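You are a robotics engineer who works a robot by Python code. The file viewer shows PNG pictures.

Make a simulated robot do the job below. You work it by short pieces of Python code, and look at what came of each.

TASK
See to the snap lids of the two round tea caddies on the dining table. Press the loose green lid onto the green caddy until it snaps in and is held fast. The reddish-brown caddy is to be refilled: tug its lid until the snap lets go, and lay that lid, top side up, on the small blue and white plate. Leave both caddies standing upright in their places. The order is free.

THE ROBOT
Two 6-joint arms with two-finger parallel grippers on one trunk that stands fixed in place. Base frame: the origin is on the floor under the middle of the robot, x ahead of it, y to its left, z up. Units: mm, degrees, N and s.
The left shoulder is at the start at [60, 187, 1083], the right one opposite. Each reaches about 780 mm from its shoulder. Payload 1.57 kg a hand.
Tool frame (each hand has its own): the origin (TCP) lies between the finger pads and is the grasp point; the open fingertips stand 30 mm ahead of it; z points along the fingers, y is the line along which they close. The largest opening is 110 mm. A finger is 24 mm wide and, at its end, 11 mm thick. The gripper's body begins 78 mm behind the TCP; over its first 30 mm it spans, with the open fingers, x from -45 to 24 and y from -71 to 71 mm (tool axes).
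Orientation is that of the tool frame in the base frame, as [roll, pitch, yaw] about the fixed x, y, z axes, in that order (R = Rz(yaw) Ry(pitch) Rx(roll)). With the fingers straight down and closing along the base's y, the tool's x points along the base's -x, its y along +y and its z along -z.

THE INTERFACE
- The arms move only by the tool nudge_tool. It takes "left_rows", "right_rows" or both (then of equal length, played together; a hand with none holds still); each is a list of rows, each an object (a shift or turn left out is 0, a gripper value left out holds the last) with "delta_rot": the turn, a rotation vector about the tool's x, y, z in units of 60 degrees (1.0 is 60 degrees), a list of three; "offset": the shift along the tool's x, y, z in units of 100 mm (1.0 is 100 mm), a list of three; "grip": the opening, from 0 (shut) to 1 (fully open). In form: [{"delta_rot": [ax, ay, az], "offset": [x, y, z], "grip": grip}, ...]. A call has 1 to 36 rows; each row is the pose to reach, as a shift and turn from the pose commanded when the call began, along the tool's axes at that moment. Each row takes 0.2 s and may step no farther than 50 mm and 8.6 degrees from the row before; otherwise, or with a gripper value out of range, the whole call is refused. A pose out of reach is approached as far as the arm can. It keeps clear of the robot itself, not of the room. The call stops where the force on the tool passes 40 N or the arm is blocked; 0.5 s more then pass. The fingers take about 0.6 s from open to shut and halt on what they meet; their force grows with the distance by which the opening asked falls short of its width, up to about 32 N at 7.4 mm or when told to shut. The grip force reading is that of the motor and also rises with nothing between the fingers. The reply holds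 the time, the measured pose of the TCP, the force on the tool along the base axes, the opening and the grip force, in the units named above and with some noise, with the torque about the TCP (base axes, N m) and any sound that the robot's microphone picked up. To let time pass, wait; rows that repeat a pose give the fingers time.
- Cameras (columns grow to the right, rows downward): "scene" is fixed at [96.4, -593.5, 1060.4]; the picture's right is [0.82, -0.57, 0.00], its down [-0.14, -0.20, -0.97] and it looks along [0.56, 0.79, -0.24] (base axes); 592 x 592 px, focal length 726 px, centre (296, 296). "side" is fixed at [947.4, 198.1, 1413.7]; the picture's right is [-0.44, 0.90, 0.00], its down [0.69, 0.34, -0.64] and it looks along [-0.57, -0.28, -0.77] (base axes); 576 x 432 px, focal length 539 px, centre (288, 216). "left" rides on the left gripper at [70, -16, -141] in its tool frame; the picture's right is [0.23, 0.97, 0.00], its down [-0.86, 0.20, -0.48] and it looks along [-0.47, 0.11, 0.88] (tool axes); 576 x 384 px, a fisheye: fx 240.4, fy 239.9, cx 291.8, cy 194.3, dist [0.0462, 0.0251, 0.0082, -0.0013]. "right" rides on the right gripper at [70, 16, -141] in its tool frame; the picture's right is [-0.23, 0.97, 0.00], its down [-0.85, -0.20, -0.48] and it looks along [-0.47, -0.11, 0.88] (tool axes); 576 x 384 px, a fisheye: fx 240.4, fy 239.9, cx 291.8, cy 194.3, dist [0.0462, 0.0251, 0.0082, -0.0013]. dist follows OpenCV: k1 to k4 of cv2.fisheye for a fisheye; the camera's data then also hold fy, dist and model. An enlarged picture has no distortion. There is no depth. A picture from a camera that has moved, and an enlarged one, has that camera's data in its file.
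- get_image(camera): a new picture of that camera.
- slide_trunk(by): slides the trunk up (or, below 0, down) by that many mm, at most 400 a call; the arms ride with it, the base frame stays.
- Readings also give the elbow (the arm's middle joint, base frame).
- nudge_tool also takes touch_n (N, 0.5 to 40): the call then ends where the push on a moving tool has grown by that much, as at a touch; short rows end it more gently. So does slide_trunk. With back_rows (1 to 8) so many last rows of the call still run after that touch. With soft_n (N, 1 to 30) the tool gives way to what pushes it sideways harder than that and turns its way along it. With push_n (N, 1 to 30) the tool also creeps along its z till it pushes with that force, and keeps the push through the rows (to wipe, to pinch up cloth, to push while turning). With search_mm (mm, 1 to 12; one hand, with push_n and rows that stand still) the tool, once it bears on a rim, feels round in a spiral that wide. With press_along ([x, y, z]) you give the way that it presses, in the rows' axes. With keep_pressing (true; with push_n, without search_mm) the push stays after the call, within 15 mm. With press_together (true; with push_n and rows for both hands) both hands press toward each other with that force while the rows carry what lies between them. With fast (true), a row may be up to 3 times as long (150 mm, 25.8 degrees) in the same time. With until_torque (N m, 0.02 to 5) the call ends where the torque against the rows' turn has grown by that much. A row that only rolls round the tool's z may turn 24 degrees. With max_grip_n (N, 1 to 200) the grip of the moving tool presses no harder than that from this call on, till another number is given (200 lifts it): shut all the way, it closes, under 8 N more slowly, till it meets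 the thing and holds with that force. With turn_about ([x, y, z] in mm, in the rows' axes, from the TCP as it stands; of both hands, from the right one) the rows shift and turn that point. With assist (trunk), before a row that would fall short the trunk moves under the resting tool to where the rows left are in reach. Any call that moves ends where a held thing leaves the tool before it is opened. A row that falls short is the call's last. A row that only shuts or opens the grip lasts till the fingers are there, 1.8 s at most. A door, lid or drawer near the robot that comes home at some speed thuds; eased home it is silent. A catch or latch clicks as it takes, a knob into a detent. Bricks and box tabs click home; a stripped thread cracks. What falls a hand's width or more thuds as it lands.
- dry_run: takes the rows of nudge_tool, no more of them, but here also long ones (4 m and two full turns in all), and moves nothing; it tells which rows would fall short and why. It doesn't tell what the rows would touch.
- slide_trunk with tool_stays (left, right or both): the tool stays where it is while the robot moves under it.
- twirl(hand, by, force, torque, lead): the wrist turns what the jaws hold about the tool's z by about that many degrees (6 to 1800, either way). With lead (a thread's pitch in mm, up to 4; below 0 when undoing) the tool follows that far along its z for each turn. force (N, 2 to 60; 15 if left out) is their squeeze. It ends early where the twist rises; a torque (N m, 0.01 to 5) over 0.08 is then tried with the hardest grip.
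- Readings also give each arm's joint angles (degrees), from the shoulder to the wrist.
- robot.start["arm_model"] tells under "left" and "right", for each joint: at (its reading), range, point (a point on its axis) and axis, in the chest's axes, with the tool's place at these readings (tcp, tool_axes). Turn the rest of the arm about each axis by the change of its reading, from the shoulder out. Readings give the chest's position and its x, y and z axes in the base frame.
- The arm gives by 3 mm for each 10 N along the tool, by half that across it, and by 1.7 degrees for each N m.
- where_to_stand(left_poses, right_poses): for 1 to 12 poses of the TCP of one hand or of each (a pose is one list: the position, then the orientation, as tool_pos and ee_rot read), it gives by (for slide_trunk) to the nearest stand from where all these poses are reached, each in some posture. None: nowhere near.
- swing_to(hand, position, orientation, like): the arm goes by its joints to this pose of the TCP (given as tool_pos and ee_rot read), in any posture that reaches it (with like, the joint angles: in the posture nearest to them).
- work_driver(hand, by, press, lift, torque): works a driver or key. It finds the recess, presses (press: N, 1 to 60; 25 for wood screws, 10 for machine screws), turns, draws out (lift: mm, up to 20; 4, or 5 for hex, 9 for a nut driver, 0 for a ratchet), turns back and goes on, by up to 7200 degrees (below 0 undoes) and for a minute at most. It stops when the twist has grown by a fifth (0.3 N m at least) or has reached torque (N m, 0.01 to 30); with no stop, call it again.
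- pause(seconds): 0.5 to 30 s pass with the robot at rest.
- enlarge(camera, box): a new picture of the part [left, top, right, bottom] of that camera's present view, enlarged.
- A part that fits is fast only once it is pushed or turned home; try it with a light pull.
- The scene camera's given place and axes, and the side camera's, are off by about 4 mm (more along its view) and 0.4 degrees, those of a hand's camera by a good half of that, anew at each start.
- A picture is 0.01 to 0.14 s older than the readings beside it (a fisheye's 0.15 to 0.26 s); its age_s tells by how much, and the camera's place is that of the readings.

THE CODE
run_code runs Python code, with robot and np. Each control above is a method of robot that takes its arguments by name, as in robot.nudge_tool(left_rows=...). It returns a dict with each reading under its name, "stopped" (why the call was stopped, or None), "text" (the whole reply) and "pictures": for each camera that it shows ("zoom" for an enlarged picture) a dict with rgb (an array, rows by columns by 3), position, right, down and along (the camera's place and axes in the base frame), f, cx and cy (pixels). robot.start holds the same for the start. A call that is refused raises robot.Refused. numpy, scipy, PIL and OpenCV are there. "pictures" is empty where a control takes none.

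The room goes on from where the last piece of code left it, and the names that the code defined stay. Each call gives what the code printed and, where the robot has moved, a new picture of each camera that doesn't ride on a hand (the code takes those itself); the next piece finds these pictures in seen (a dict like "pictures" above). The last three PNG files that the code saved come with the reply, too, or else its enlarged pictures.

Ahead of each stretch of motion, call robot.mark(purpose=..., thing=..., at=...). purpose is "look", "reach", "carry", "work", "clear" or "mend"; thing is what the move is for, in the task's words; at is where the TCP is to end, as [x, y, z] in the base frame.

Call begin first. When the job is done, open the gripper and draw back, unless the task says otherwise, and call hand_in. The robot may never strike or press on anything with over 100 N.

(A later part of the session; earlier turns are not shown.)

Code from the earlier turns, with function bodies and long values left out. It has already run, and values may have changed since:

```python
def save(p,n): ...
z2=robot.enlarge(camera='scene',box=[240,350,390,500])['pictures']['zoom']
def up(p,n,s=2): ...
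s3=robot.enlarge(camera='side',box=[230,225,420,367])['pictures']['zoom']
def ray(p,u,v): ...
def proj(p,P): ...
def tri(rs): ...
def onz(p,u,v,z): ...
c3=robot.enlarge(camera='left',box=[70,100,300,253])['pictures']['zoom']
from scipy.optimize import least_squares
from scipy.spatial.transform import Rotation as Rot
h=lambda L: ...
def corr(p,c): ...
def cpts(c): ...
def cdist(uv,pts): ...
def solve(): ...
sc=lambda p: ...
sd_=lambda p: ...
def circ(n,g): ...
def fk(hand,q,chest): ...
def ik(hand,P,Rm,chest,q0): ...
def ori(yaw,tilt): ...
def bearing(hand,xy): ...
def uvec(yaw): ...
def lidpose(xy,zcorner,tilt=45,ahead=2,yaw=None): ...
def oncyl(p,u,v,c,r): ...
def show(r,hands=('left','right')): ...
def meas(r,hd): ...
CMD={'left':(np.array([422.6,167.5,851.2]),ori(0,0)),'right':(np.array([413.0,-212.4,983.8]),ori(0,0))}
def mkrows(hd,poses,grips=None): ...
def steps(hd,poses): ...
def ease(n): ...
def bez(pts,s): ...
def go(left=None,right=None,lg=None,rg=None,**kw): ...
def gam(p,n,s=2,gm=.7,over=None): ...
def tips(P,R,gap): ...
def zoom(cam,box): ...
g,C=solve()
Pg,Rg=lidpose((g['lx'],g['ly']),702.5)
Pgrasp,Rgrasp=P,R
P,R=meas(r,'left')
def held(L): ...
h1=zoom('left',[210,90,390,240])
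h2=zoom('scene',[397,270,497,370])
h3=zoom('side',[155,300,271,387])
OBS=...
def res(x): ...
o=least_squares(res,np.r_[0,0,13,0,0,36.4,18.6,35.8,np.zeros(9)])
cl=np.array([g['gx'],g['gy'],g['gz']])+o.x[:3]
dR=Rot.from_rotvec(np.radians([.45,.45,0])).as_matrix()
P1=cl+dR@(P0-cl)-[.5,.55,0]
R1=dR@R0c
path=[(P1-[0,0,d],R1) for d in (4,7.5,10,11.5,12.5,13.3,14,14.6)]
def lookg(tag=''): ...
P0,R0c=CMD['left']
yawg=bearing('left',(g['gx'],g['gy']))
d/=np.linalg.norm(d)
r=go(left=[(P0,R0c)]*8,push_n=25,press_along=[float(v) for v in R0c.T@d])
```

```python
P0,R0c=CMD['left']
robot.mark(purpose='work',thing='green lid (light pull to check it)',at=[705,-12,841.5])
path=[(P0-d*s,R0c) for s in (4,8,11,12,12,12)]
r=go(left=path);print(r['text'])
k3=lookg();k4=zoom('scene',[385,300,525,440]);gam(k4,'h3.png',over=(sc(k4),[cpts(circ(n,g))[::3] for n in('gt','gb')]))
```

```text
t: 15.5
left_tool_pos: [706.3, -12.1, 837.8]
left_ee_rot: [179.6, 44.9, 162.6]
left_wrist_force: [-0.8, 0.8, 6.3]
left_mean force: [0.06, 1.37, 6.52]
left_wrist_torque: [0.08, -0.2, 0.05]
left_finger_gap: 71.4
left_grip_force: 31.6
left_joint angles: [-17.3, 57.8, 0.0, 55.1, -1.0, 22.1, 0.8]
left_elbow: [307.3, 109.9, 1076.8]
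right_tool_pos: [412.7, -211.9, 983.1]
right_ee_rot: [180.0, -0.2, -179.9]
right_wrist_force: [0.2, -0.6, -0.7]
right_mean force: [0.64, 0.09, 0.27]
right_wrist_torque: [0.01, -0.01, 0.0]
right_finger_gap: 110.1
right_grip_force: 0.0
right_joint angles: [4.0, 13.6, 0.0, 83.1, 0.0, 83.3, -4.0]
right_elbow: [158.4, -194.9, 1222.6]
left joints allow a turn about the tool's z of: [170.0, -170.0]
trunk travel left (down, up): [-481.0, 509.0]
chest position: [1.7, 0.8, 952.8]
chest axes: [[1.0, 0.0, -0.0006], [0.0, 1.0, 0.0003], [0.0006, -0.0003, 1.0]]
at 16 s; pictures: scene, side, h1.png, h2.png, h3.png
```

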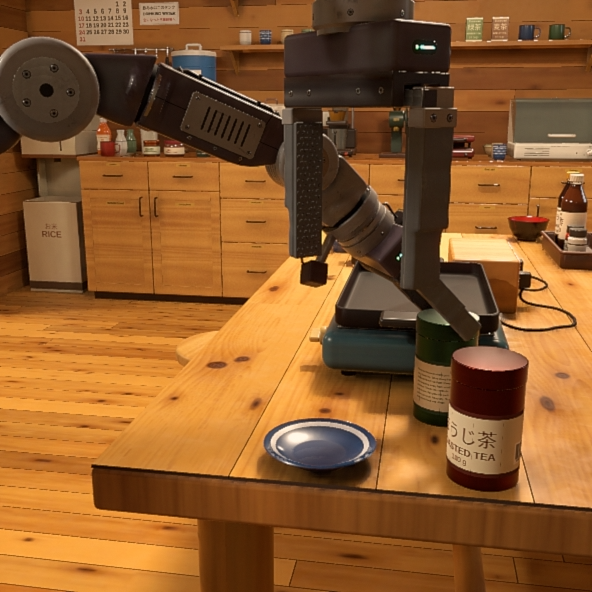

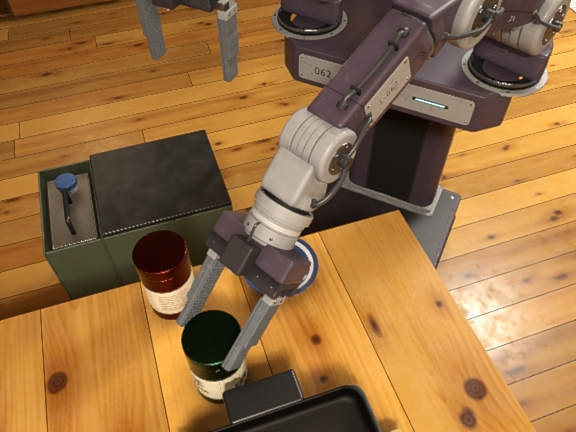

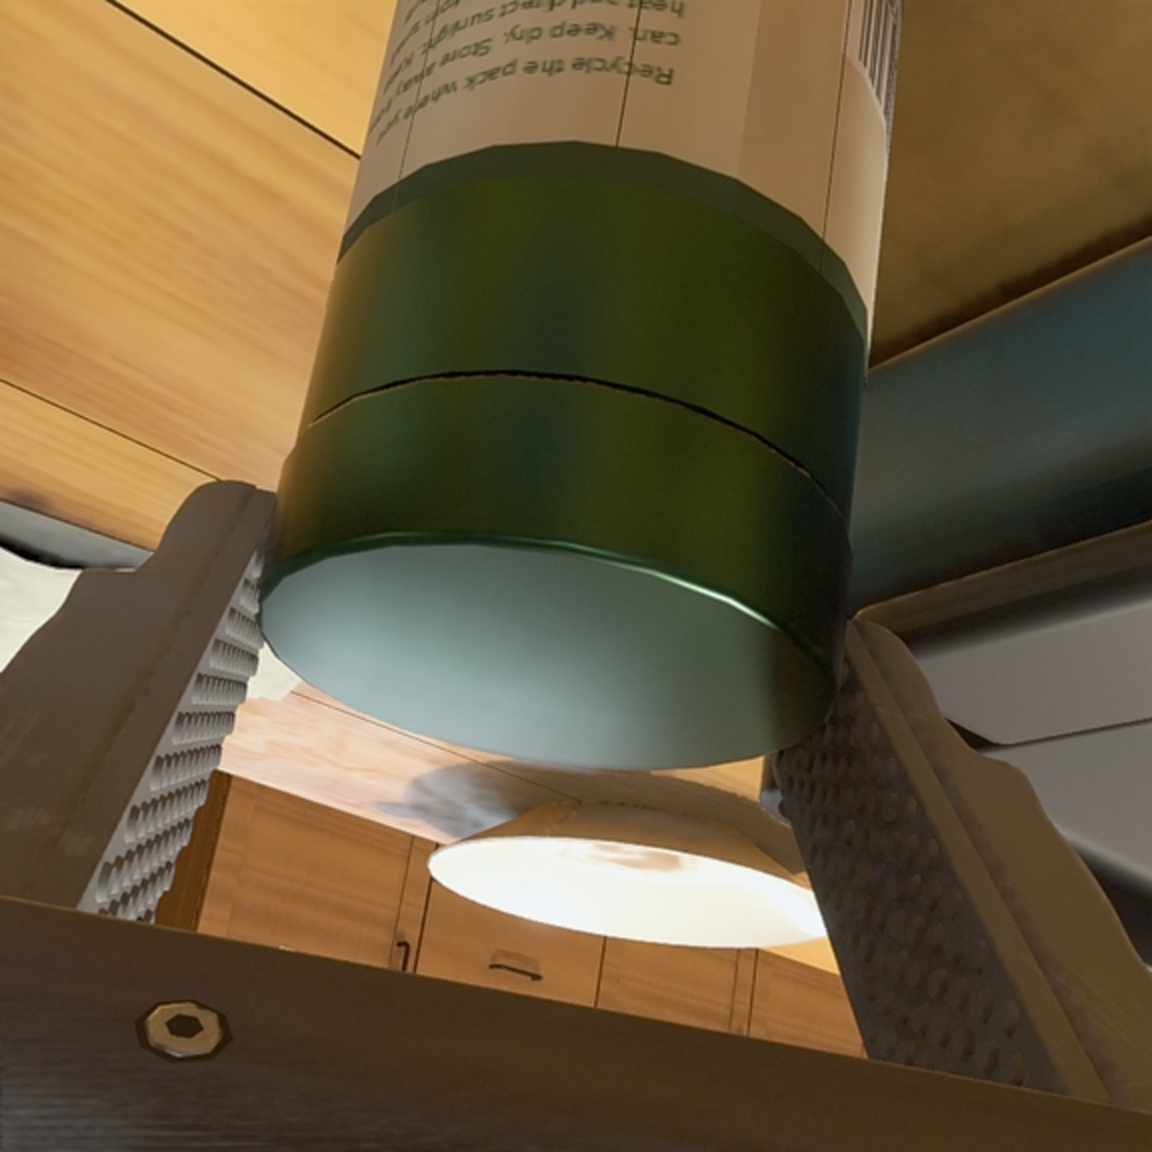

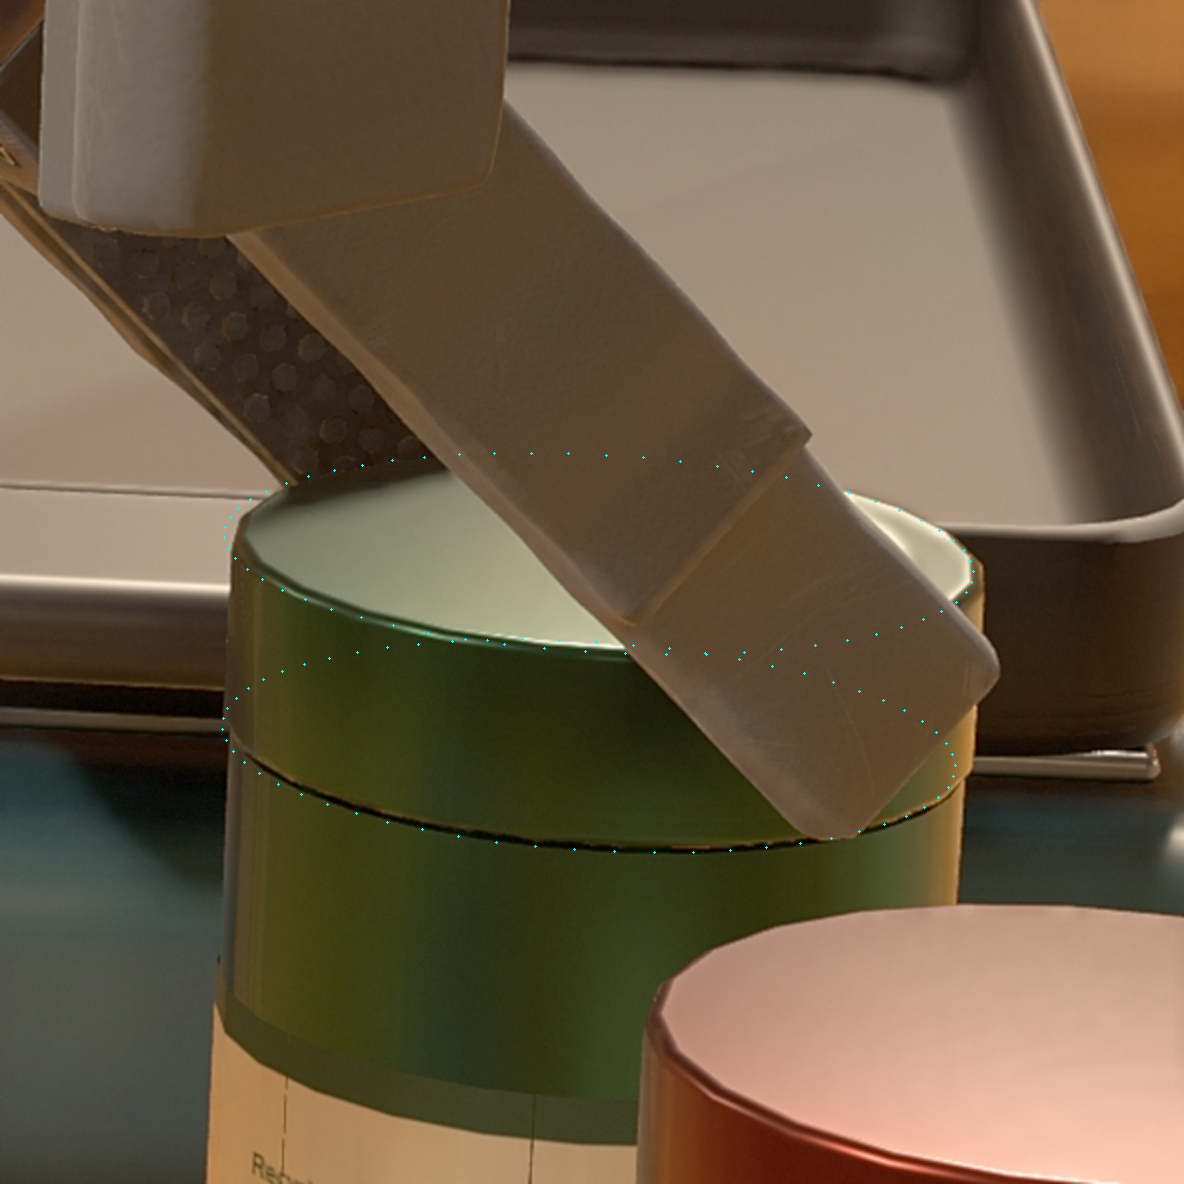

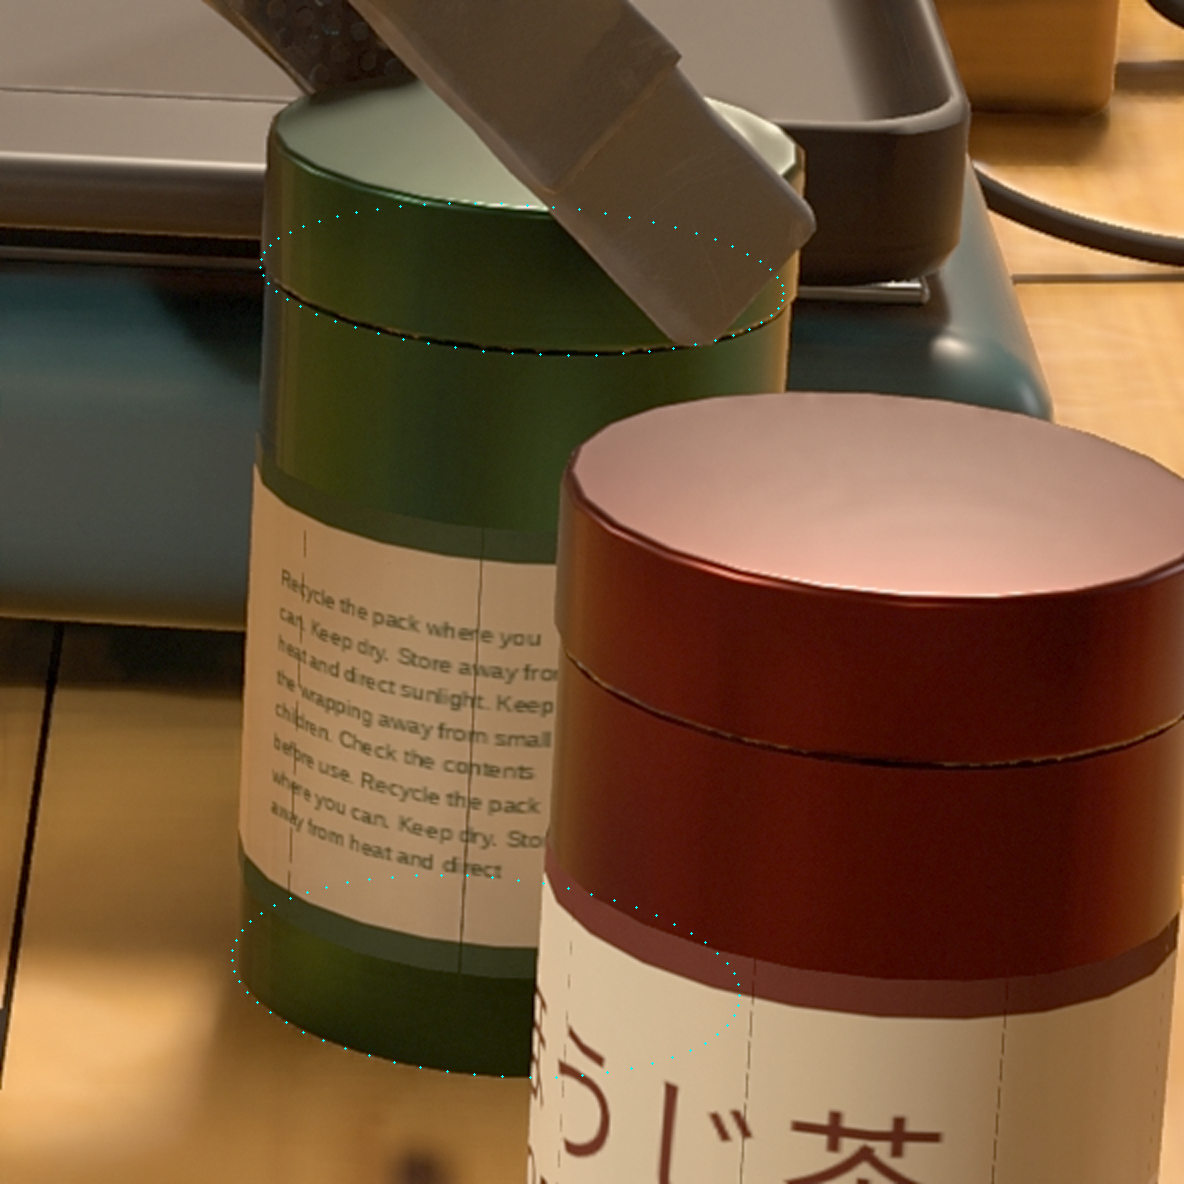

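```python
CMD['left']=(np.array([706.3,-12.5,833.8]),R0c);P0=CMD['left'][0]
robot.mark(purpose='work',thing='green lid (light pull to check it)',at=[706,-12,842])
path=[(P0+[0,0,s],R0c) for s in (4,7.5,9,9,9)]
r=go(left=path);show(r,['left']);print(r.get('left_mean force'),r.get('heard'))
k3=lookg();k4=zoom('scene',[385,300,525,440]);gam(k4,'h3.png',over=(sc(k4),[cpts(circ(n,g))[::3] for n in('gt','gb')]))
```

```text
t 16.7 stopped: None
  left [705.7, -11.4, 841.8] [179.8, 44.3, 162.6] F [0.2, 0.1, -1.4] T [-0.01, -0.01, 0.0] gap 71.4 gf 31.7 q [-17.3, 57.3, 0.0, 54.2, -0.4, 24.0, 0.3]
[0.12, 0.01, -1.24] None
at 17 s; pictures: scene, side, h1.png, h2.png, h3.png
```

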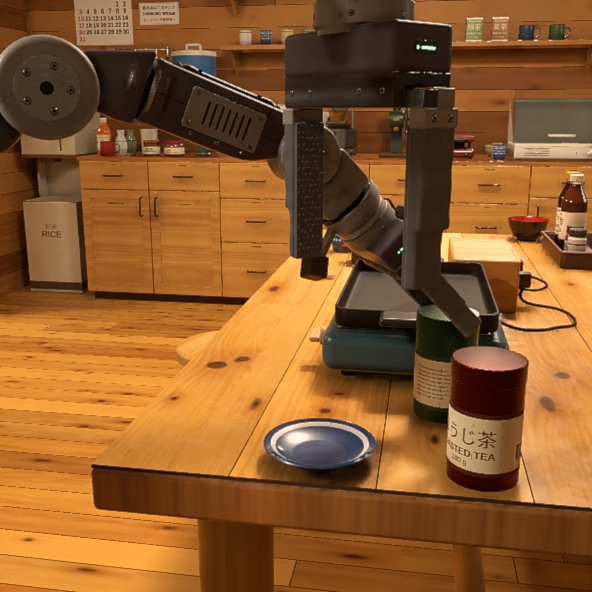

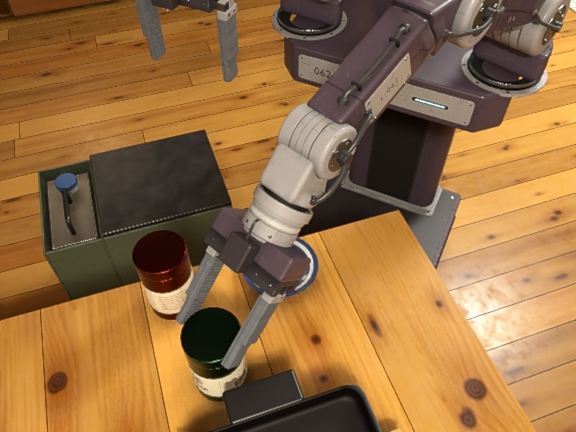

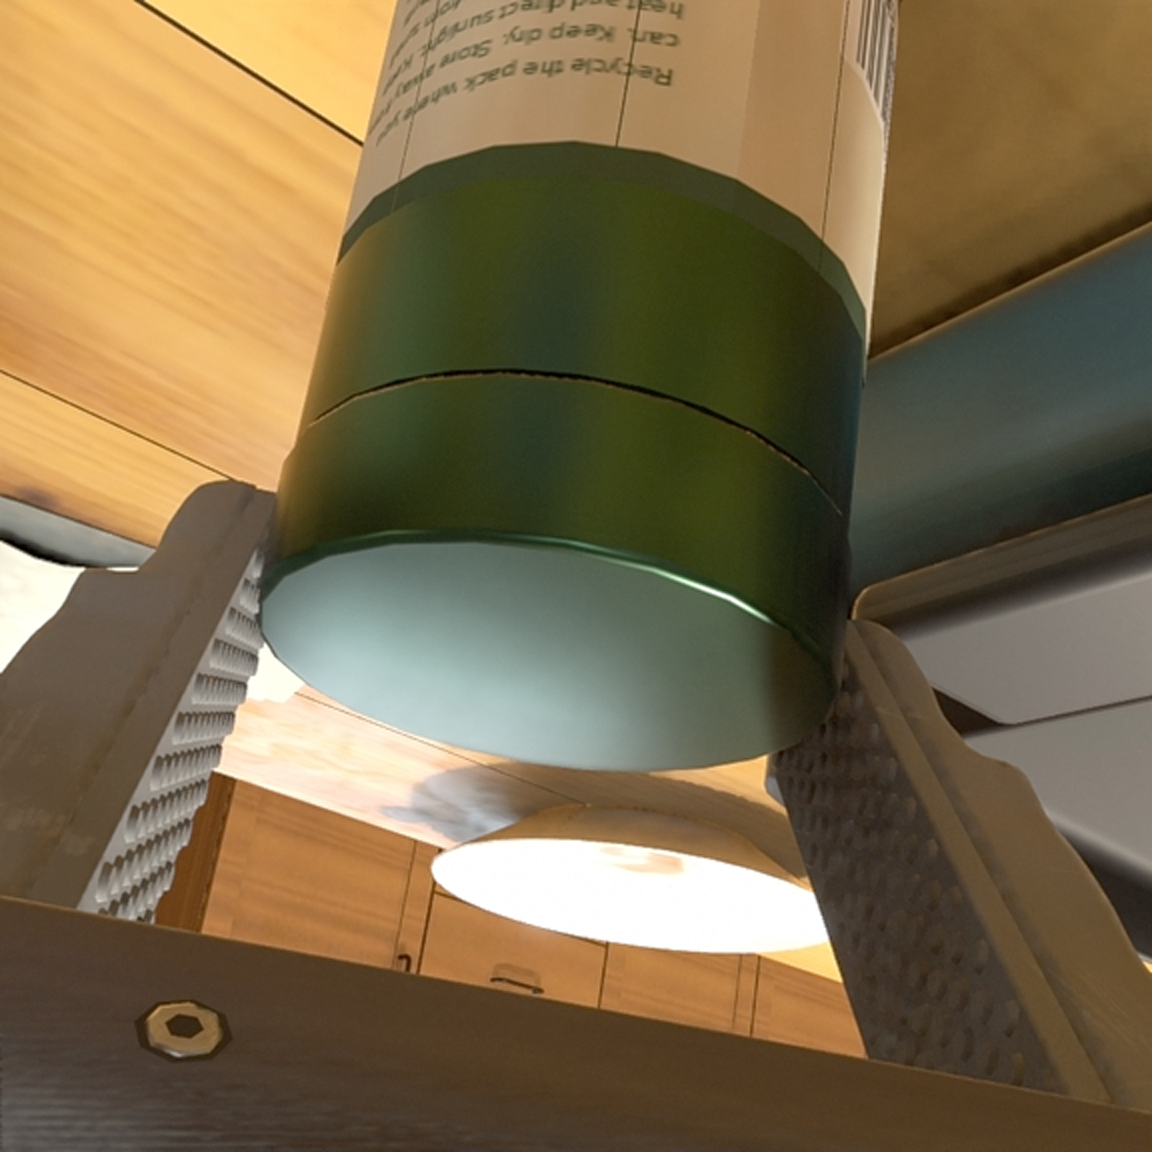

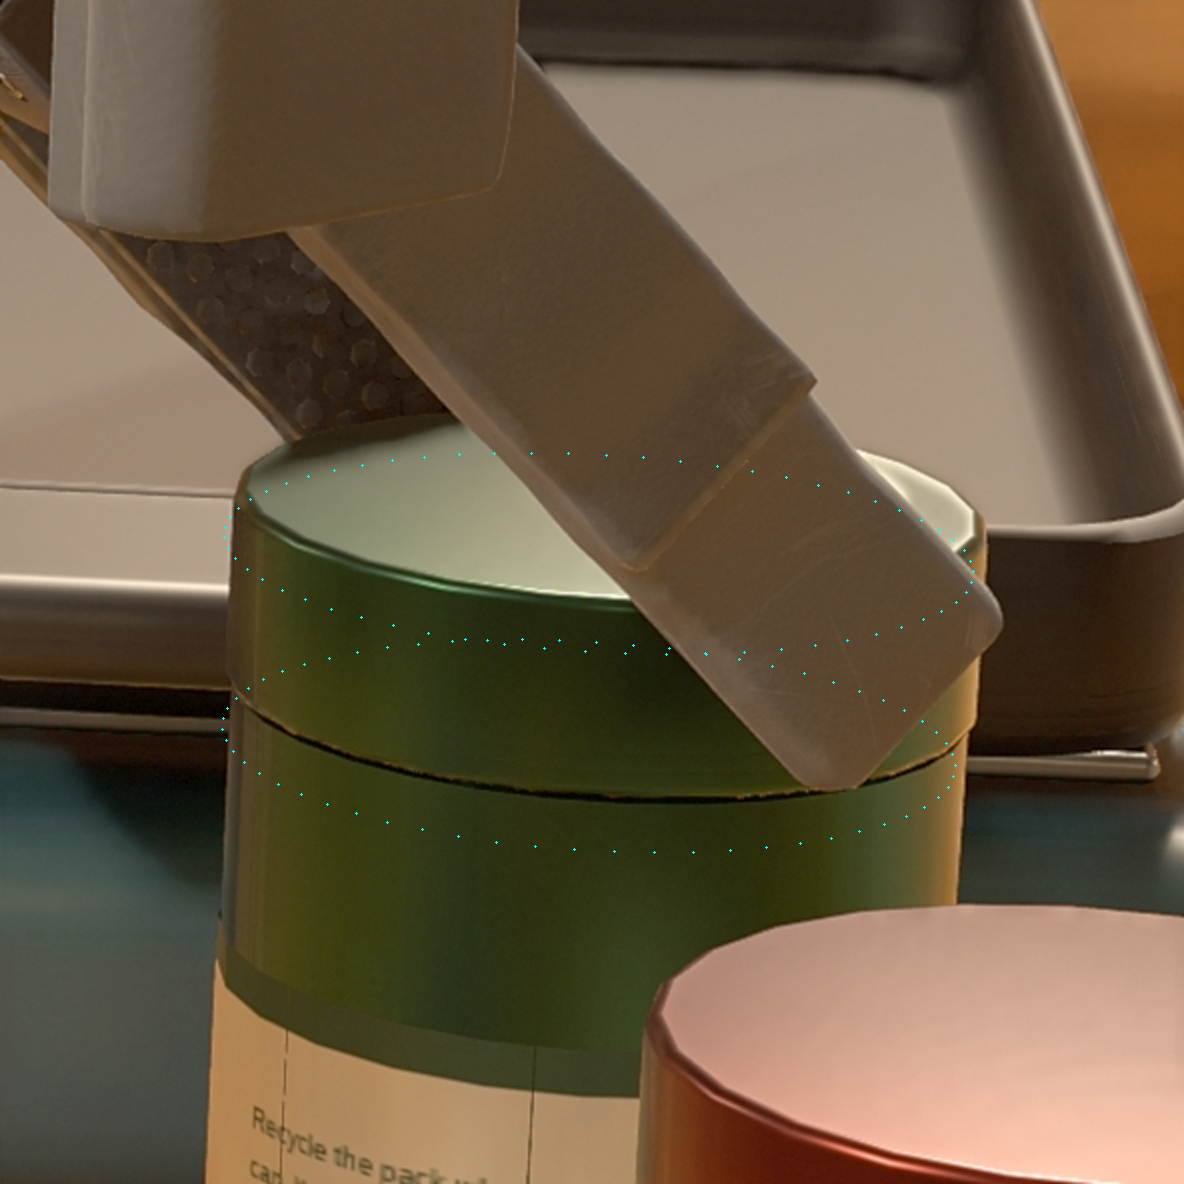

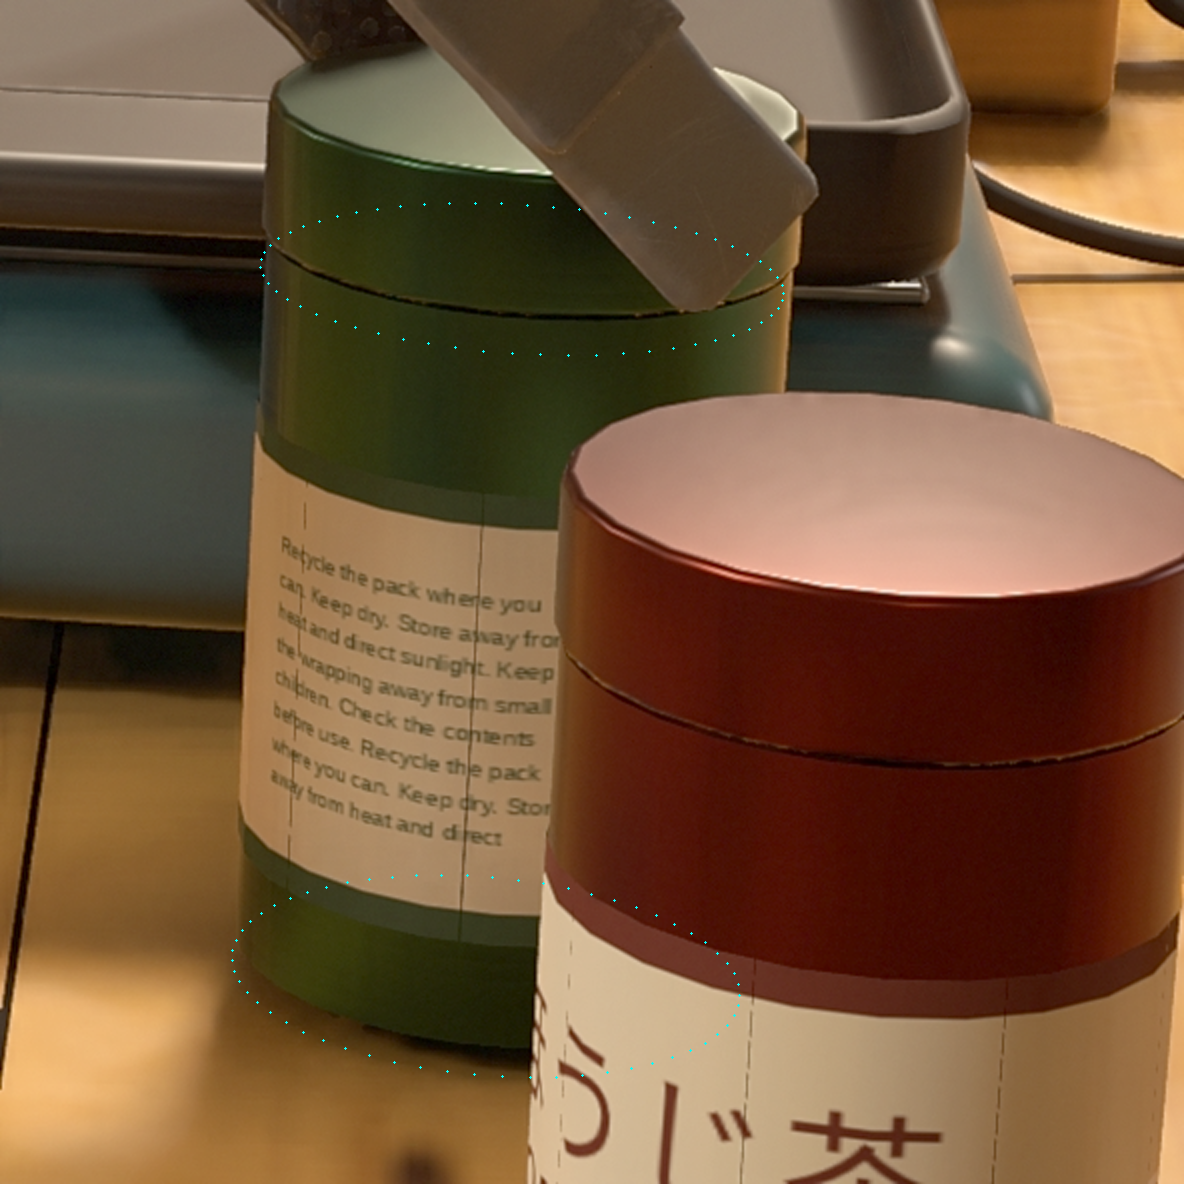

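```python
def fitc(obs,x0):
    f=lambda x:np.concatenate([cdist(proj(q,cpts((g['px'],g['py'],x[0],x[1]))),pts)*np.linalg.norm(q['position']-[g['px'],g['py'],710])/q['f'] for q,pts in obs])
    o=least_squares(f,x0);return o.x,np.sqrt((o.fun**2).mean())
lc=lambda p:corr(p,C['left'])
print('flat',fitc([(sc(z2),[(208,402),(240,370),(313,355),(385,370),(418,402)]),(lc(c3),h([(622,480),(650,437),(700,435),(745,475)]))],[705,28]))
print('ring in',fitc([(sc(z2),[(141,372),(190,322),(315,299),(440,324),(489,378)]),(sd_(s3),h([(300,102),(123,255),(297,402),(484,245)]))],[714,46]))
print('ring out',fitc([(sc(z2),[(121,365),(170,312),(315,283),(460,315),(509,372)]),(sd_(s3),h([(300,80),(100,252),(295,417),(506,245)]))],[716,52]))
RC=np.array([g['rx'],g['ry']])
RR=ori(50,85);PR=np.r_[RC,752]-6*RR[:,2];PRpre=PR-75*RR[:,2]
N=16;rpath=[]
for s in ease(N):
    rpath.append((bez([CMD['right'][0],[450,-275,900],PRpre-70*RR[:,2]+[0,0,5],PRpre],s),ori(50*s,85*s)))
print(steps('right',rpath))
def handpts(P,R,gap,hd):
    L=[[x,sg*(gap/2+t),z] for x in(-12,12) for sg in(1,-1) for t in(0,13) for z in np.linspace(-78,30,8)]
    L+=[[x,y,z] for x in(-45,-10,24) for y in np.linspace(-71,71,7) for z in(-78,-108,-140)]
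    L+=[[70+a,(16 if hd=='right' else -16)+b,-141+c] for a in(-15,30) for b in(-22,22) for c in(-35,10)]
    L+=[[38*np.cos(a),38*np.sin(a),z] for a in np.linspace(0,6.28,9) for z in(-170,-200,-243,-275)]
    return np.array(L)@R.T+P
Pl0=np.array([706.3,-12.5,836.3]);PL,RL=lidpose(RC,809.5)
A=np.r_[g['gx']+1,g['gy'],806.6];B=np.r_[RC,809.5+28]
cs=[bez([A,A+[0,0,65],A+[-15,-15,55],B+[0,0,25],B],s) for s in ease(N)]
lpath=[lidpose(c[:2],c[2]) for c in cs]
def cyl_d(X,c,ztop,r=36.5): return np.hypot(np.maximum(np.hypot(*(X[:,:2]-c).T)-r,0),np.maximum(X[:,2]-ztop,0)).min()
from scipy.spatial.distance import cdist as cd
q=r['right_joint angles'];ql=r['left_joint angles'];ch=np.array(r['chest position'])
for (P,R),(Pl,Rl) in zip(rpath+[(PR,RR)],lpath+[(PL,RL)]):
    q,e=ik('right',P,R,ch,q);ql,el=ik('left',Pl,Rl,ch,ql);X=handpts(P,R,110,'right');Y=handpts(Pl,Rl,95,'left')
    print(np.round(q),round(e,1),np.round(ql[[3,5]]),'R-red',round(cyl_d(X,RC,824)),'L-green',round(cyl_d(Y,[g['gx'],g['gy']],824)),'L-red',round(cyl_d(Y,RC,824)),'L-R',round(cd(X,Y).min()),'minz on table',np.round(X[X[:,0]+X[:,1]>400][:,2].min()) if (X[:,0]+X[:,1]>400).any() else None)
print(robot.dry_run(left_rows=mkrows('left',lpath+[(PL,RL)]),right_rows=mkrows('right',rpath+[(PR,RR)]))['text'])
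```

```text
flat (array([707.91,  30.25]), np.float64(2.615814947028716))
ring in (array([716.12,  46.42]), np.float64(0.17443772973468977))
ring out (array([718.31,  51.92]), np.float64(0.19799781260022023))
(np.float64(27.935906743384297), np.float64(8.133984489355447))
[ 5. 12.  0. 87.  0. 78. -6.] 0.0 [55. 23.] R-red 214 L-green 11 L-red 51 L-R 164 minz on table None
[  6.  11.   0.  92.   1.  71. -10.] 0.0 [54. 24.] R-red 205 L-green 11 L-red 53 L-R 169 minz on table None
[  9.   9.   0.  98.   3.  63. -16.] 0.0 [54. 25.] R-red 192 L-green 13 L-red 54 L-R 177 minz on table None
[ 11.   8.   0. 105.   7.  52. -24.] 0.0 [54. 26.] R-red 178 L-green 19 L-red 53 L-R 178 minz on table None
[ 15.   9.   0. 111.  15.  42. -37.] 0.0 [54. 27.] R-red 161 L-green 25 L-red 50 L-R 174 minz on table None
[ 18.  11.   0. 116.  31.  33. -58.] 0.0 [55. 27.] R-red 143 L-green 31 L-red 45 L-R 167 minz on table None
[ 22.  16.   0. 120.  56.  28. -89.] 0.0 [56. 27.] R-red 126 L-green 34 L-red 39 L-R 160 minz on table None
[  25.   23.    0.  121.   80.   32. -119.] 0.0 [58. 26.] R-red 110 L-green 35 L-red 35 L-R 154 minz on table None
[  27.   31.    0.  119.   94.   39. -139.] 0.0 [60. 26.] R-red 96 L-green 35 L-red 35 L-R 147 minz on table None
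[  29.   40.    0.  116.   99.   48. -150.] 0.0 [61. 25.] R-red 83 L-green 34 L-red 34 L-R 133 minz on table None
[  30.   48.    0.  110.  100.   56. -155.] 0.0 [62. 24.] R-red 71 L-green 35 L-red 31 L-R 118 minz on table None
[  30.   56.    0.  103.  100.   64. -158.] 0.0 [62. 23.] R-red 60 L-green 41 L-red 28 L-R 104 minz on table None
[  30.   63.    0.   96.   99.   70. -158.] 0.0 [63. 23.] R-red 51 L-green 48 L-red 24 L-R 93 minz on table None
[  30.   68.    0.   89.   98.   74. -157.] 0.0 [63. 22.] R-red 45 L-green 53 L-red 21 L-R 87 minz on table 746.0
[  29.   73.    0.   83.   98.   78. -156.] 0.0 [64. 21.] R-red 40 L-green 54 L-red 19 L-R 83 minz on table 745.0
[  29.   76.    0.   79.   98.   81. -155.] 0.0 [64. 21.] R-red 38 L-green 54 L-red 17 L-R 80 minz on table 744.0
[  19.   80.    0.   70.  106.   75. -150.] 0.0 [66. 17.] R-red 19 L-green 53 L-red 11 L-R 24 minz on table 738.0
every row is in reach
at 17 s; pictures: scene, side
```

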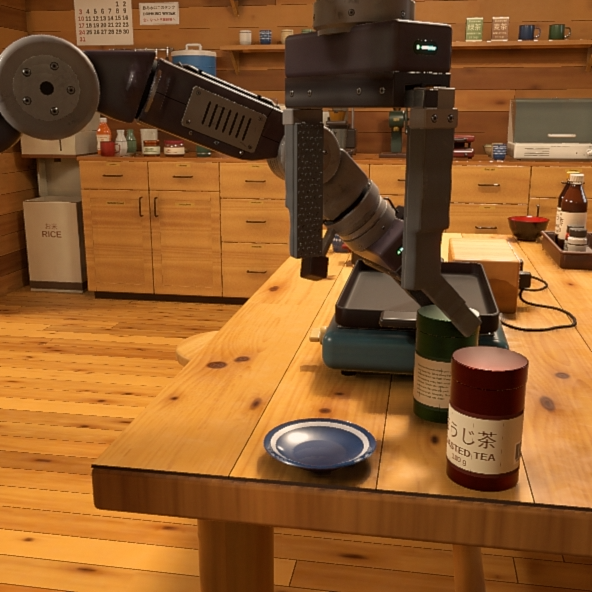

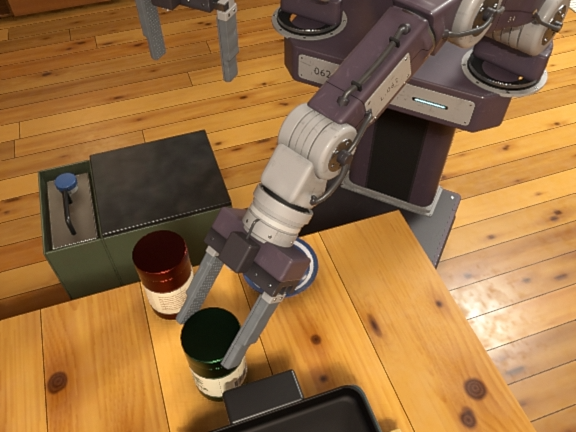

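```python
P0=CMD['left'][0]
robot.mark(purpose='clear',thing='green caddy with its lid on',at=[706,-12,837])
r=go(left=[(P0-[0,0,s],R0c) for s in (3.5,6,6.5,6.5)],lg=[None,None,None,.86]);show(r,['left']);print(r.get('heard'))
CMD['left']=(0.5*(CMD['left'][0]+meas(r,'left')[0]),R0c)
RR=ori(50,87);PR=np.r_[RC,742]-12*RR[:,2];PRpre=PR-65*RR[:,2]
N=18;rpath=[]
for s in ease(N):
    rpath.append((bez([CMD['right'][0],[450,-275,900],PRpre-70*RR[:,2]+[0,0,5],PRpre],s),ori(50*(1-(1-s)**1.6),87*s)))
A=np.r_[g['gx']+1,g['gy'],CMD['left'][0][2]-29.7];B=np.r_[RC,812+24]
cs=[bez([A,A+[0,0,65],A+[-15,-15,55],B+[0,0,25],B],s) for s in ease(N)]
lpath=[lidpose(c[:2],c[2],ahead=1) for c in cs]
PL,RL=lidpose(RC,812,ahead=1)
print(steps('right',rpath),steps('left',lpath))
assert r['left_finger_gap']>88
robot.mark(purpose='reach',thing='reddish-brown caddy and its lid',at=[float(v) for v in PL])
r=go(left=lpath,right=rpath);show(r);print(CMD['left'][0],CMD['right'][0],r.get('heard'))
ov=[cpts(circ(n,g))[::3] for n in('rt','rl','rb')]+[tips(*meas(r,hd),r[hd+'_finger_gap']) for hd in('left','right')]
m1=zoom('left',[190,70,410,250]);gam(m1,'m1.png',over=(lc(m1),ov))
m2=zoom('right',[170,130,430,330]);gam(m2,'m2.png',over=(corr(m2,C['right']),ov))
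m3=zoom('side',[80,190,280,340]);gam(m3,'m3.png',over=(sd_(m3),ov))
```

```text
t 17.8 stopped: None
  left [707.3, -12.8, 836.7] [179.9, 44.4, 162.7] F [0.3, 0.3, -0.7] T [-0.01, 0.02, 0.03] gap 94.1 gf 0.1 q [-17.2, 58.0, 0.0, 54.4, -0.3, 23.1, 0.1]
None
(np.float64(26.258547896977227), np.float64(7.5899669349346395)) (np.float64(17.59911093656261), np.float64(1.5148680529640017))
t 22.6 stopped: None
  left [627.3, -137.4, 864.8] [-179.9, 45.0, 150.3] F [0.3, 0.3, -0.1] T [-0.02, -0.01, 0.01] gap 94.1 gf 0.1 q [-29.8, 49.2, 0.0, 66.0, 0.0, 19.8, 0.1]
  right [590.1, -204.0, 744.8] [178.5, 86.8, -131.7] F [-0.2, 0.4, -0.1] T [0.0, -0.01, 0.0] gap 110.1 gf 0.1 q [28.3, 79.1, 0.0, 75.9, 99.3, 82.2, -155.4]
[ 629.56 -138.41  865.7 ] [ 590.3  -203.15  746.03] None
at 23 s; pictures: scene, side, m1.png, m2.png, m3.png
```

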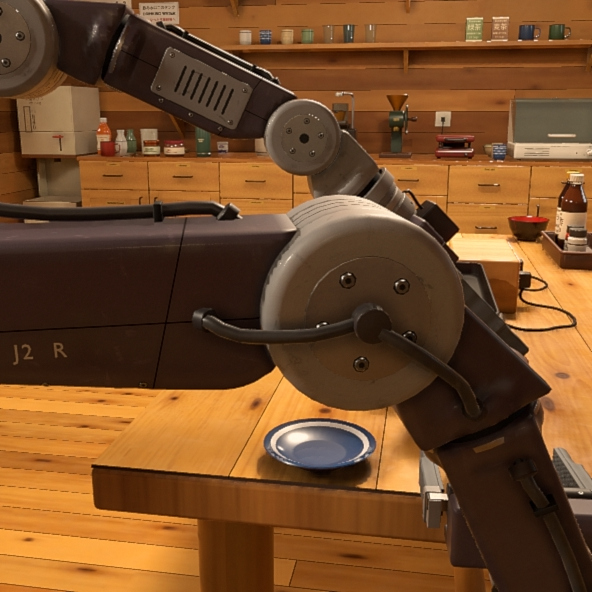

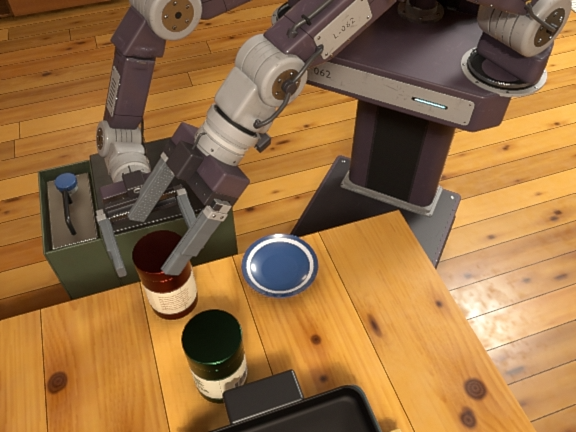

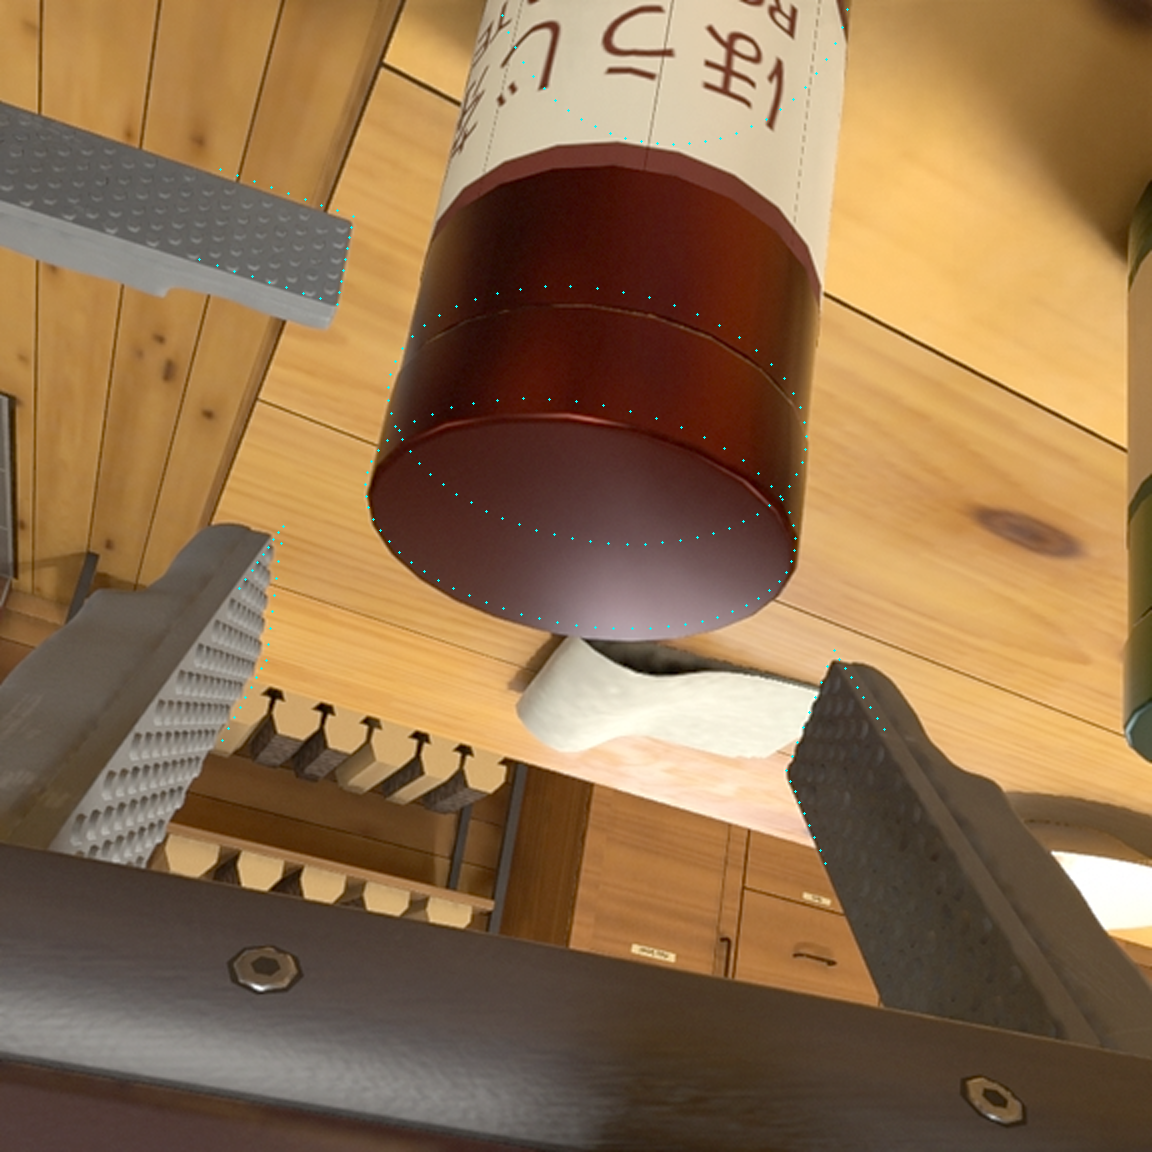

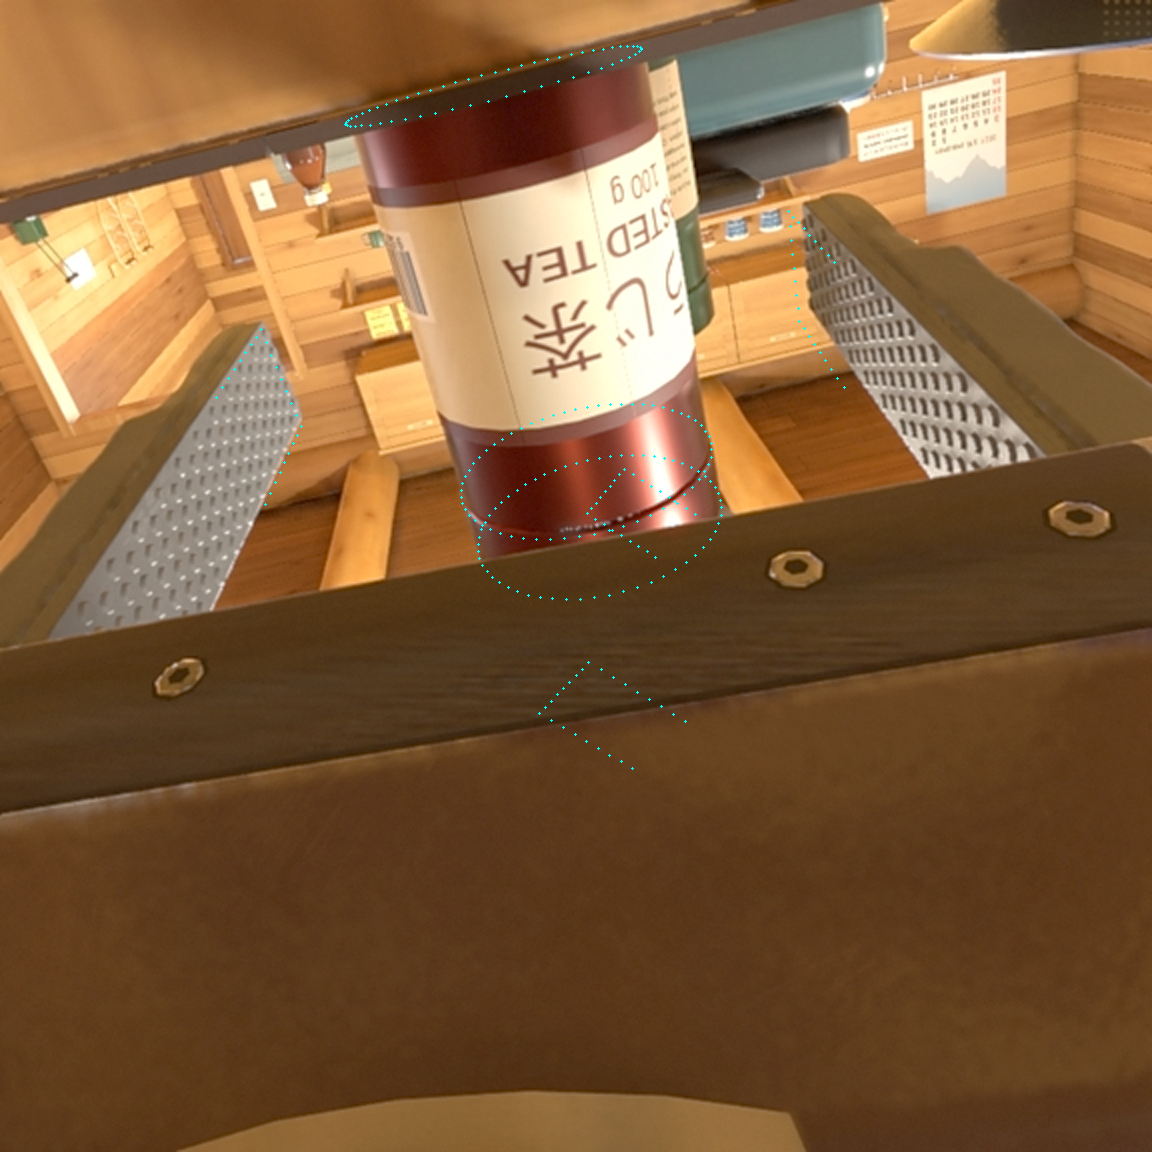

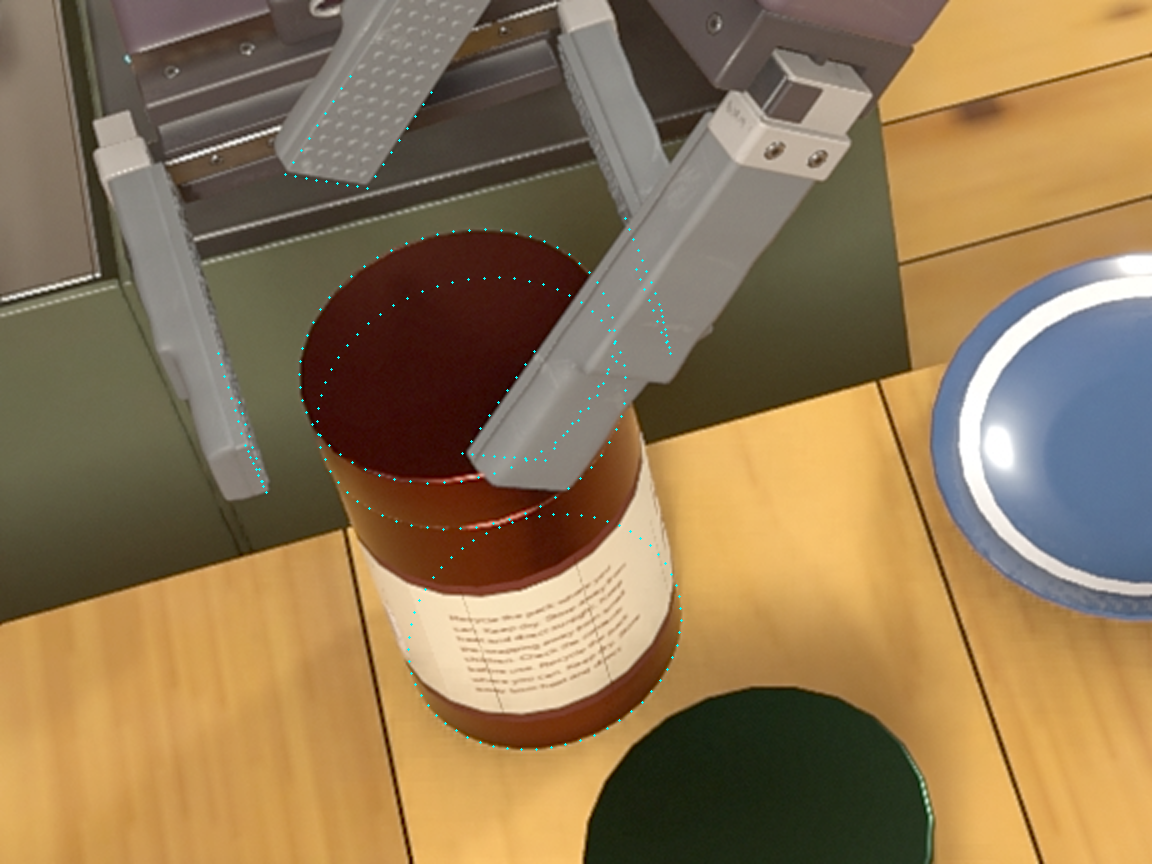

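```python
CMD['left']=(np.array([627.6,-137.6,865.0]),CMD['left'][1]);CMD['right']=(np.array([590.2,-203.8,745.1]),CMD['right'][1])
robot.mark(purpose='reach',thing='reddish-brown caddy and its lid',at=[float(v) for v in PL])
l0,r0=CMD['left'][0],CMD['right'][0]
lp=[(l0+(PL-l0)*s,RL) for s in ease(6)];rp_=[(r0+(PR-r0)*s,RR) for s in ease(6)]
r=go(left=lp+[lp[-1]]*2,right=rp_+[rp_[-1]]*2,lg=[.86]*4+[.82,.8,.8,0],rg=[1,1,.95,.9,.85,.8,0,0]);show(r);print(PL,PR,r.get('heard'))
ov=[cpts(circ(n,g))[::3] for n in('rt','rl','rb')]+[tips(*meas(r,hd),r[hd+'_finger_gap']) for hd in('left','right')]
m1=zoom('left',[210,90,390,240]);gam(m1,'m1.png')
m3=zoom('side',[80,190,280,340]);gam(m3,'m3.png',over=(sd_(m3),ov))
```

```text
t 25.8 stopped: None
  left [630.5, -138.3, 843.1] [179.9, 45.2, 150.2] F [0.1, -0.1, 0.5] T [-0.02, -0.06, 0.01] gap 72.0 gf 32.1 q [-29.8, 51.7, 0.0, 66.5, -0.2, 16.5, 0.2]
  right [631.0, -152.4, 741.9] [173.9, 87.0, -135.8] F [-1.0, 0.7, 0.6] T [0.0, -0.03, 0.0] gap 68.7 gf 31.6 q [20.0, 82.2, 0.0, 67.9, 105.9, 77.8, -151.2]
[ 629.56 -138.41  841.7 ] [ 632.03 -153.43  742.63] None
at 26 s; pictures: scene, side, m1.png, m3.png
```

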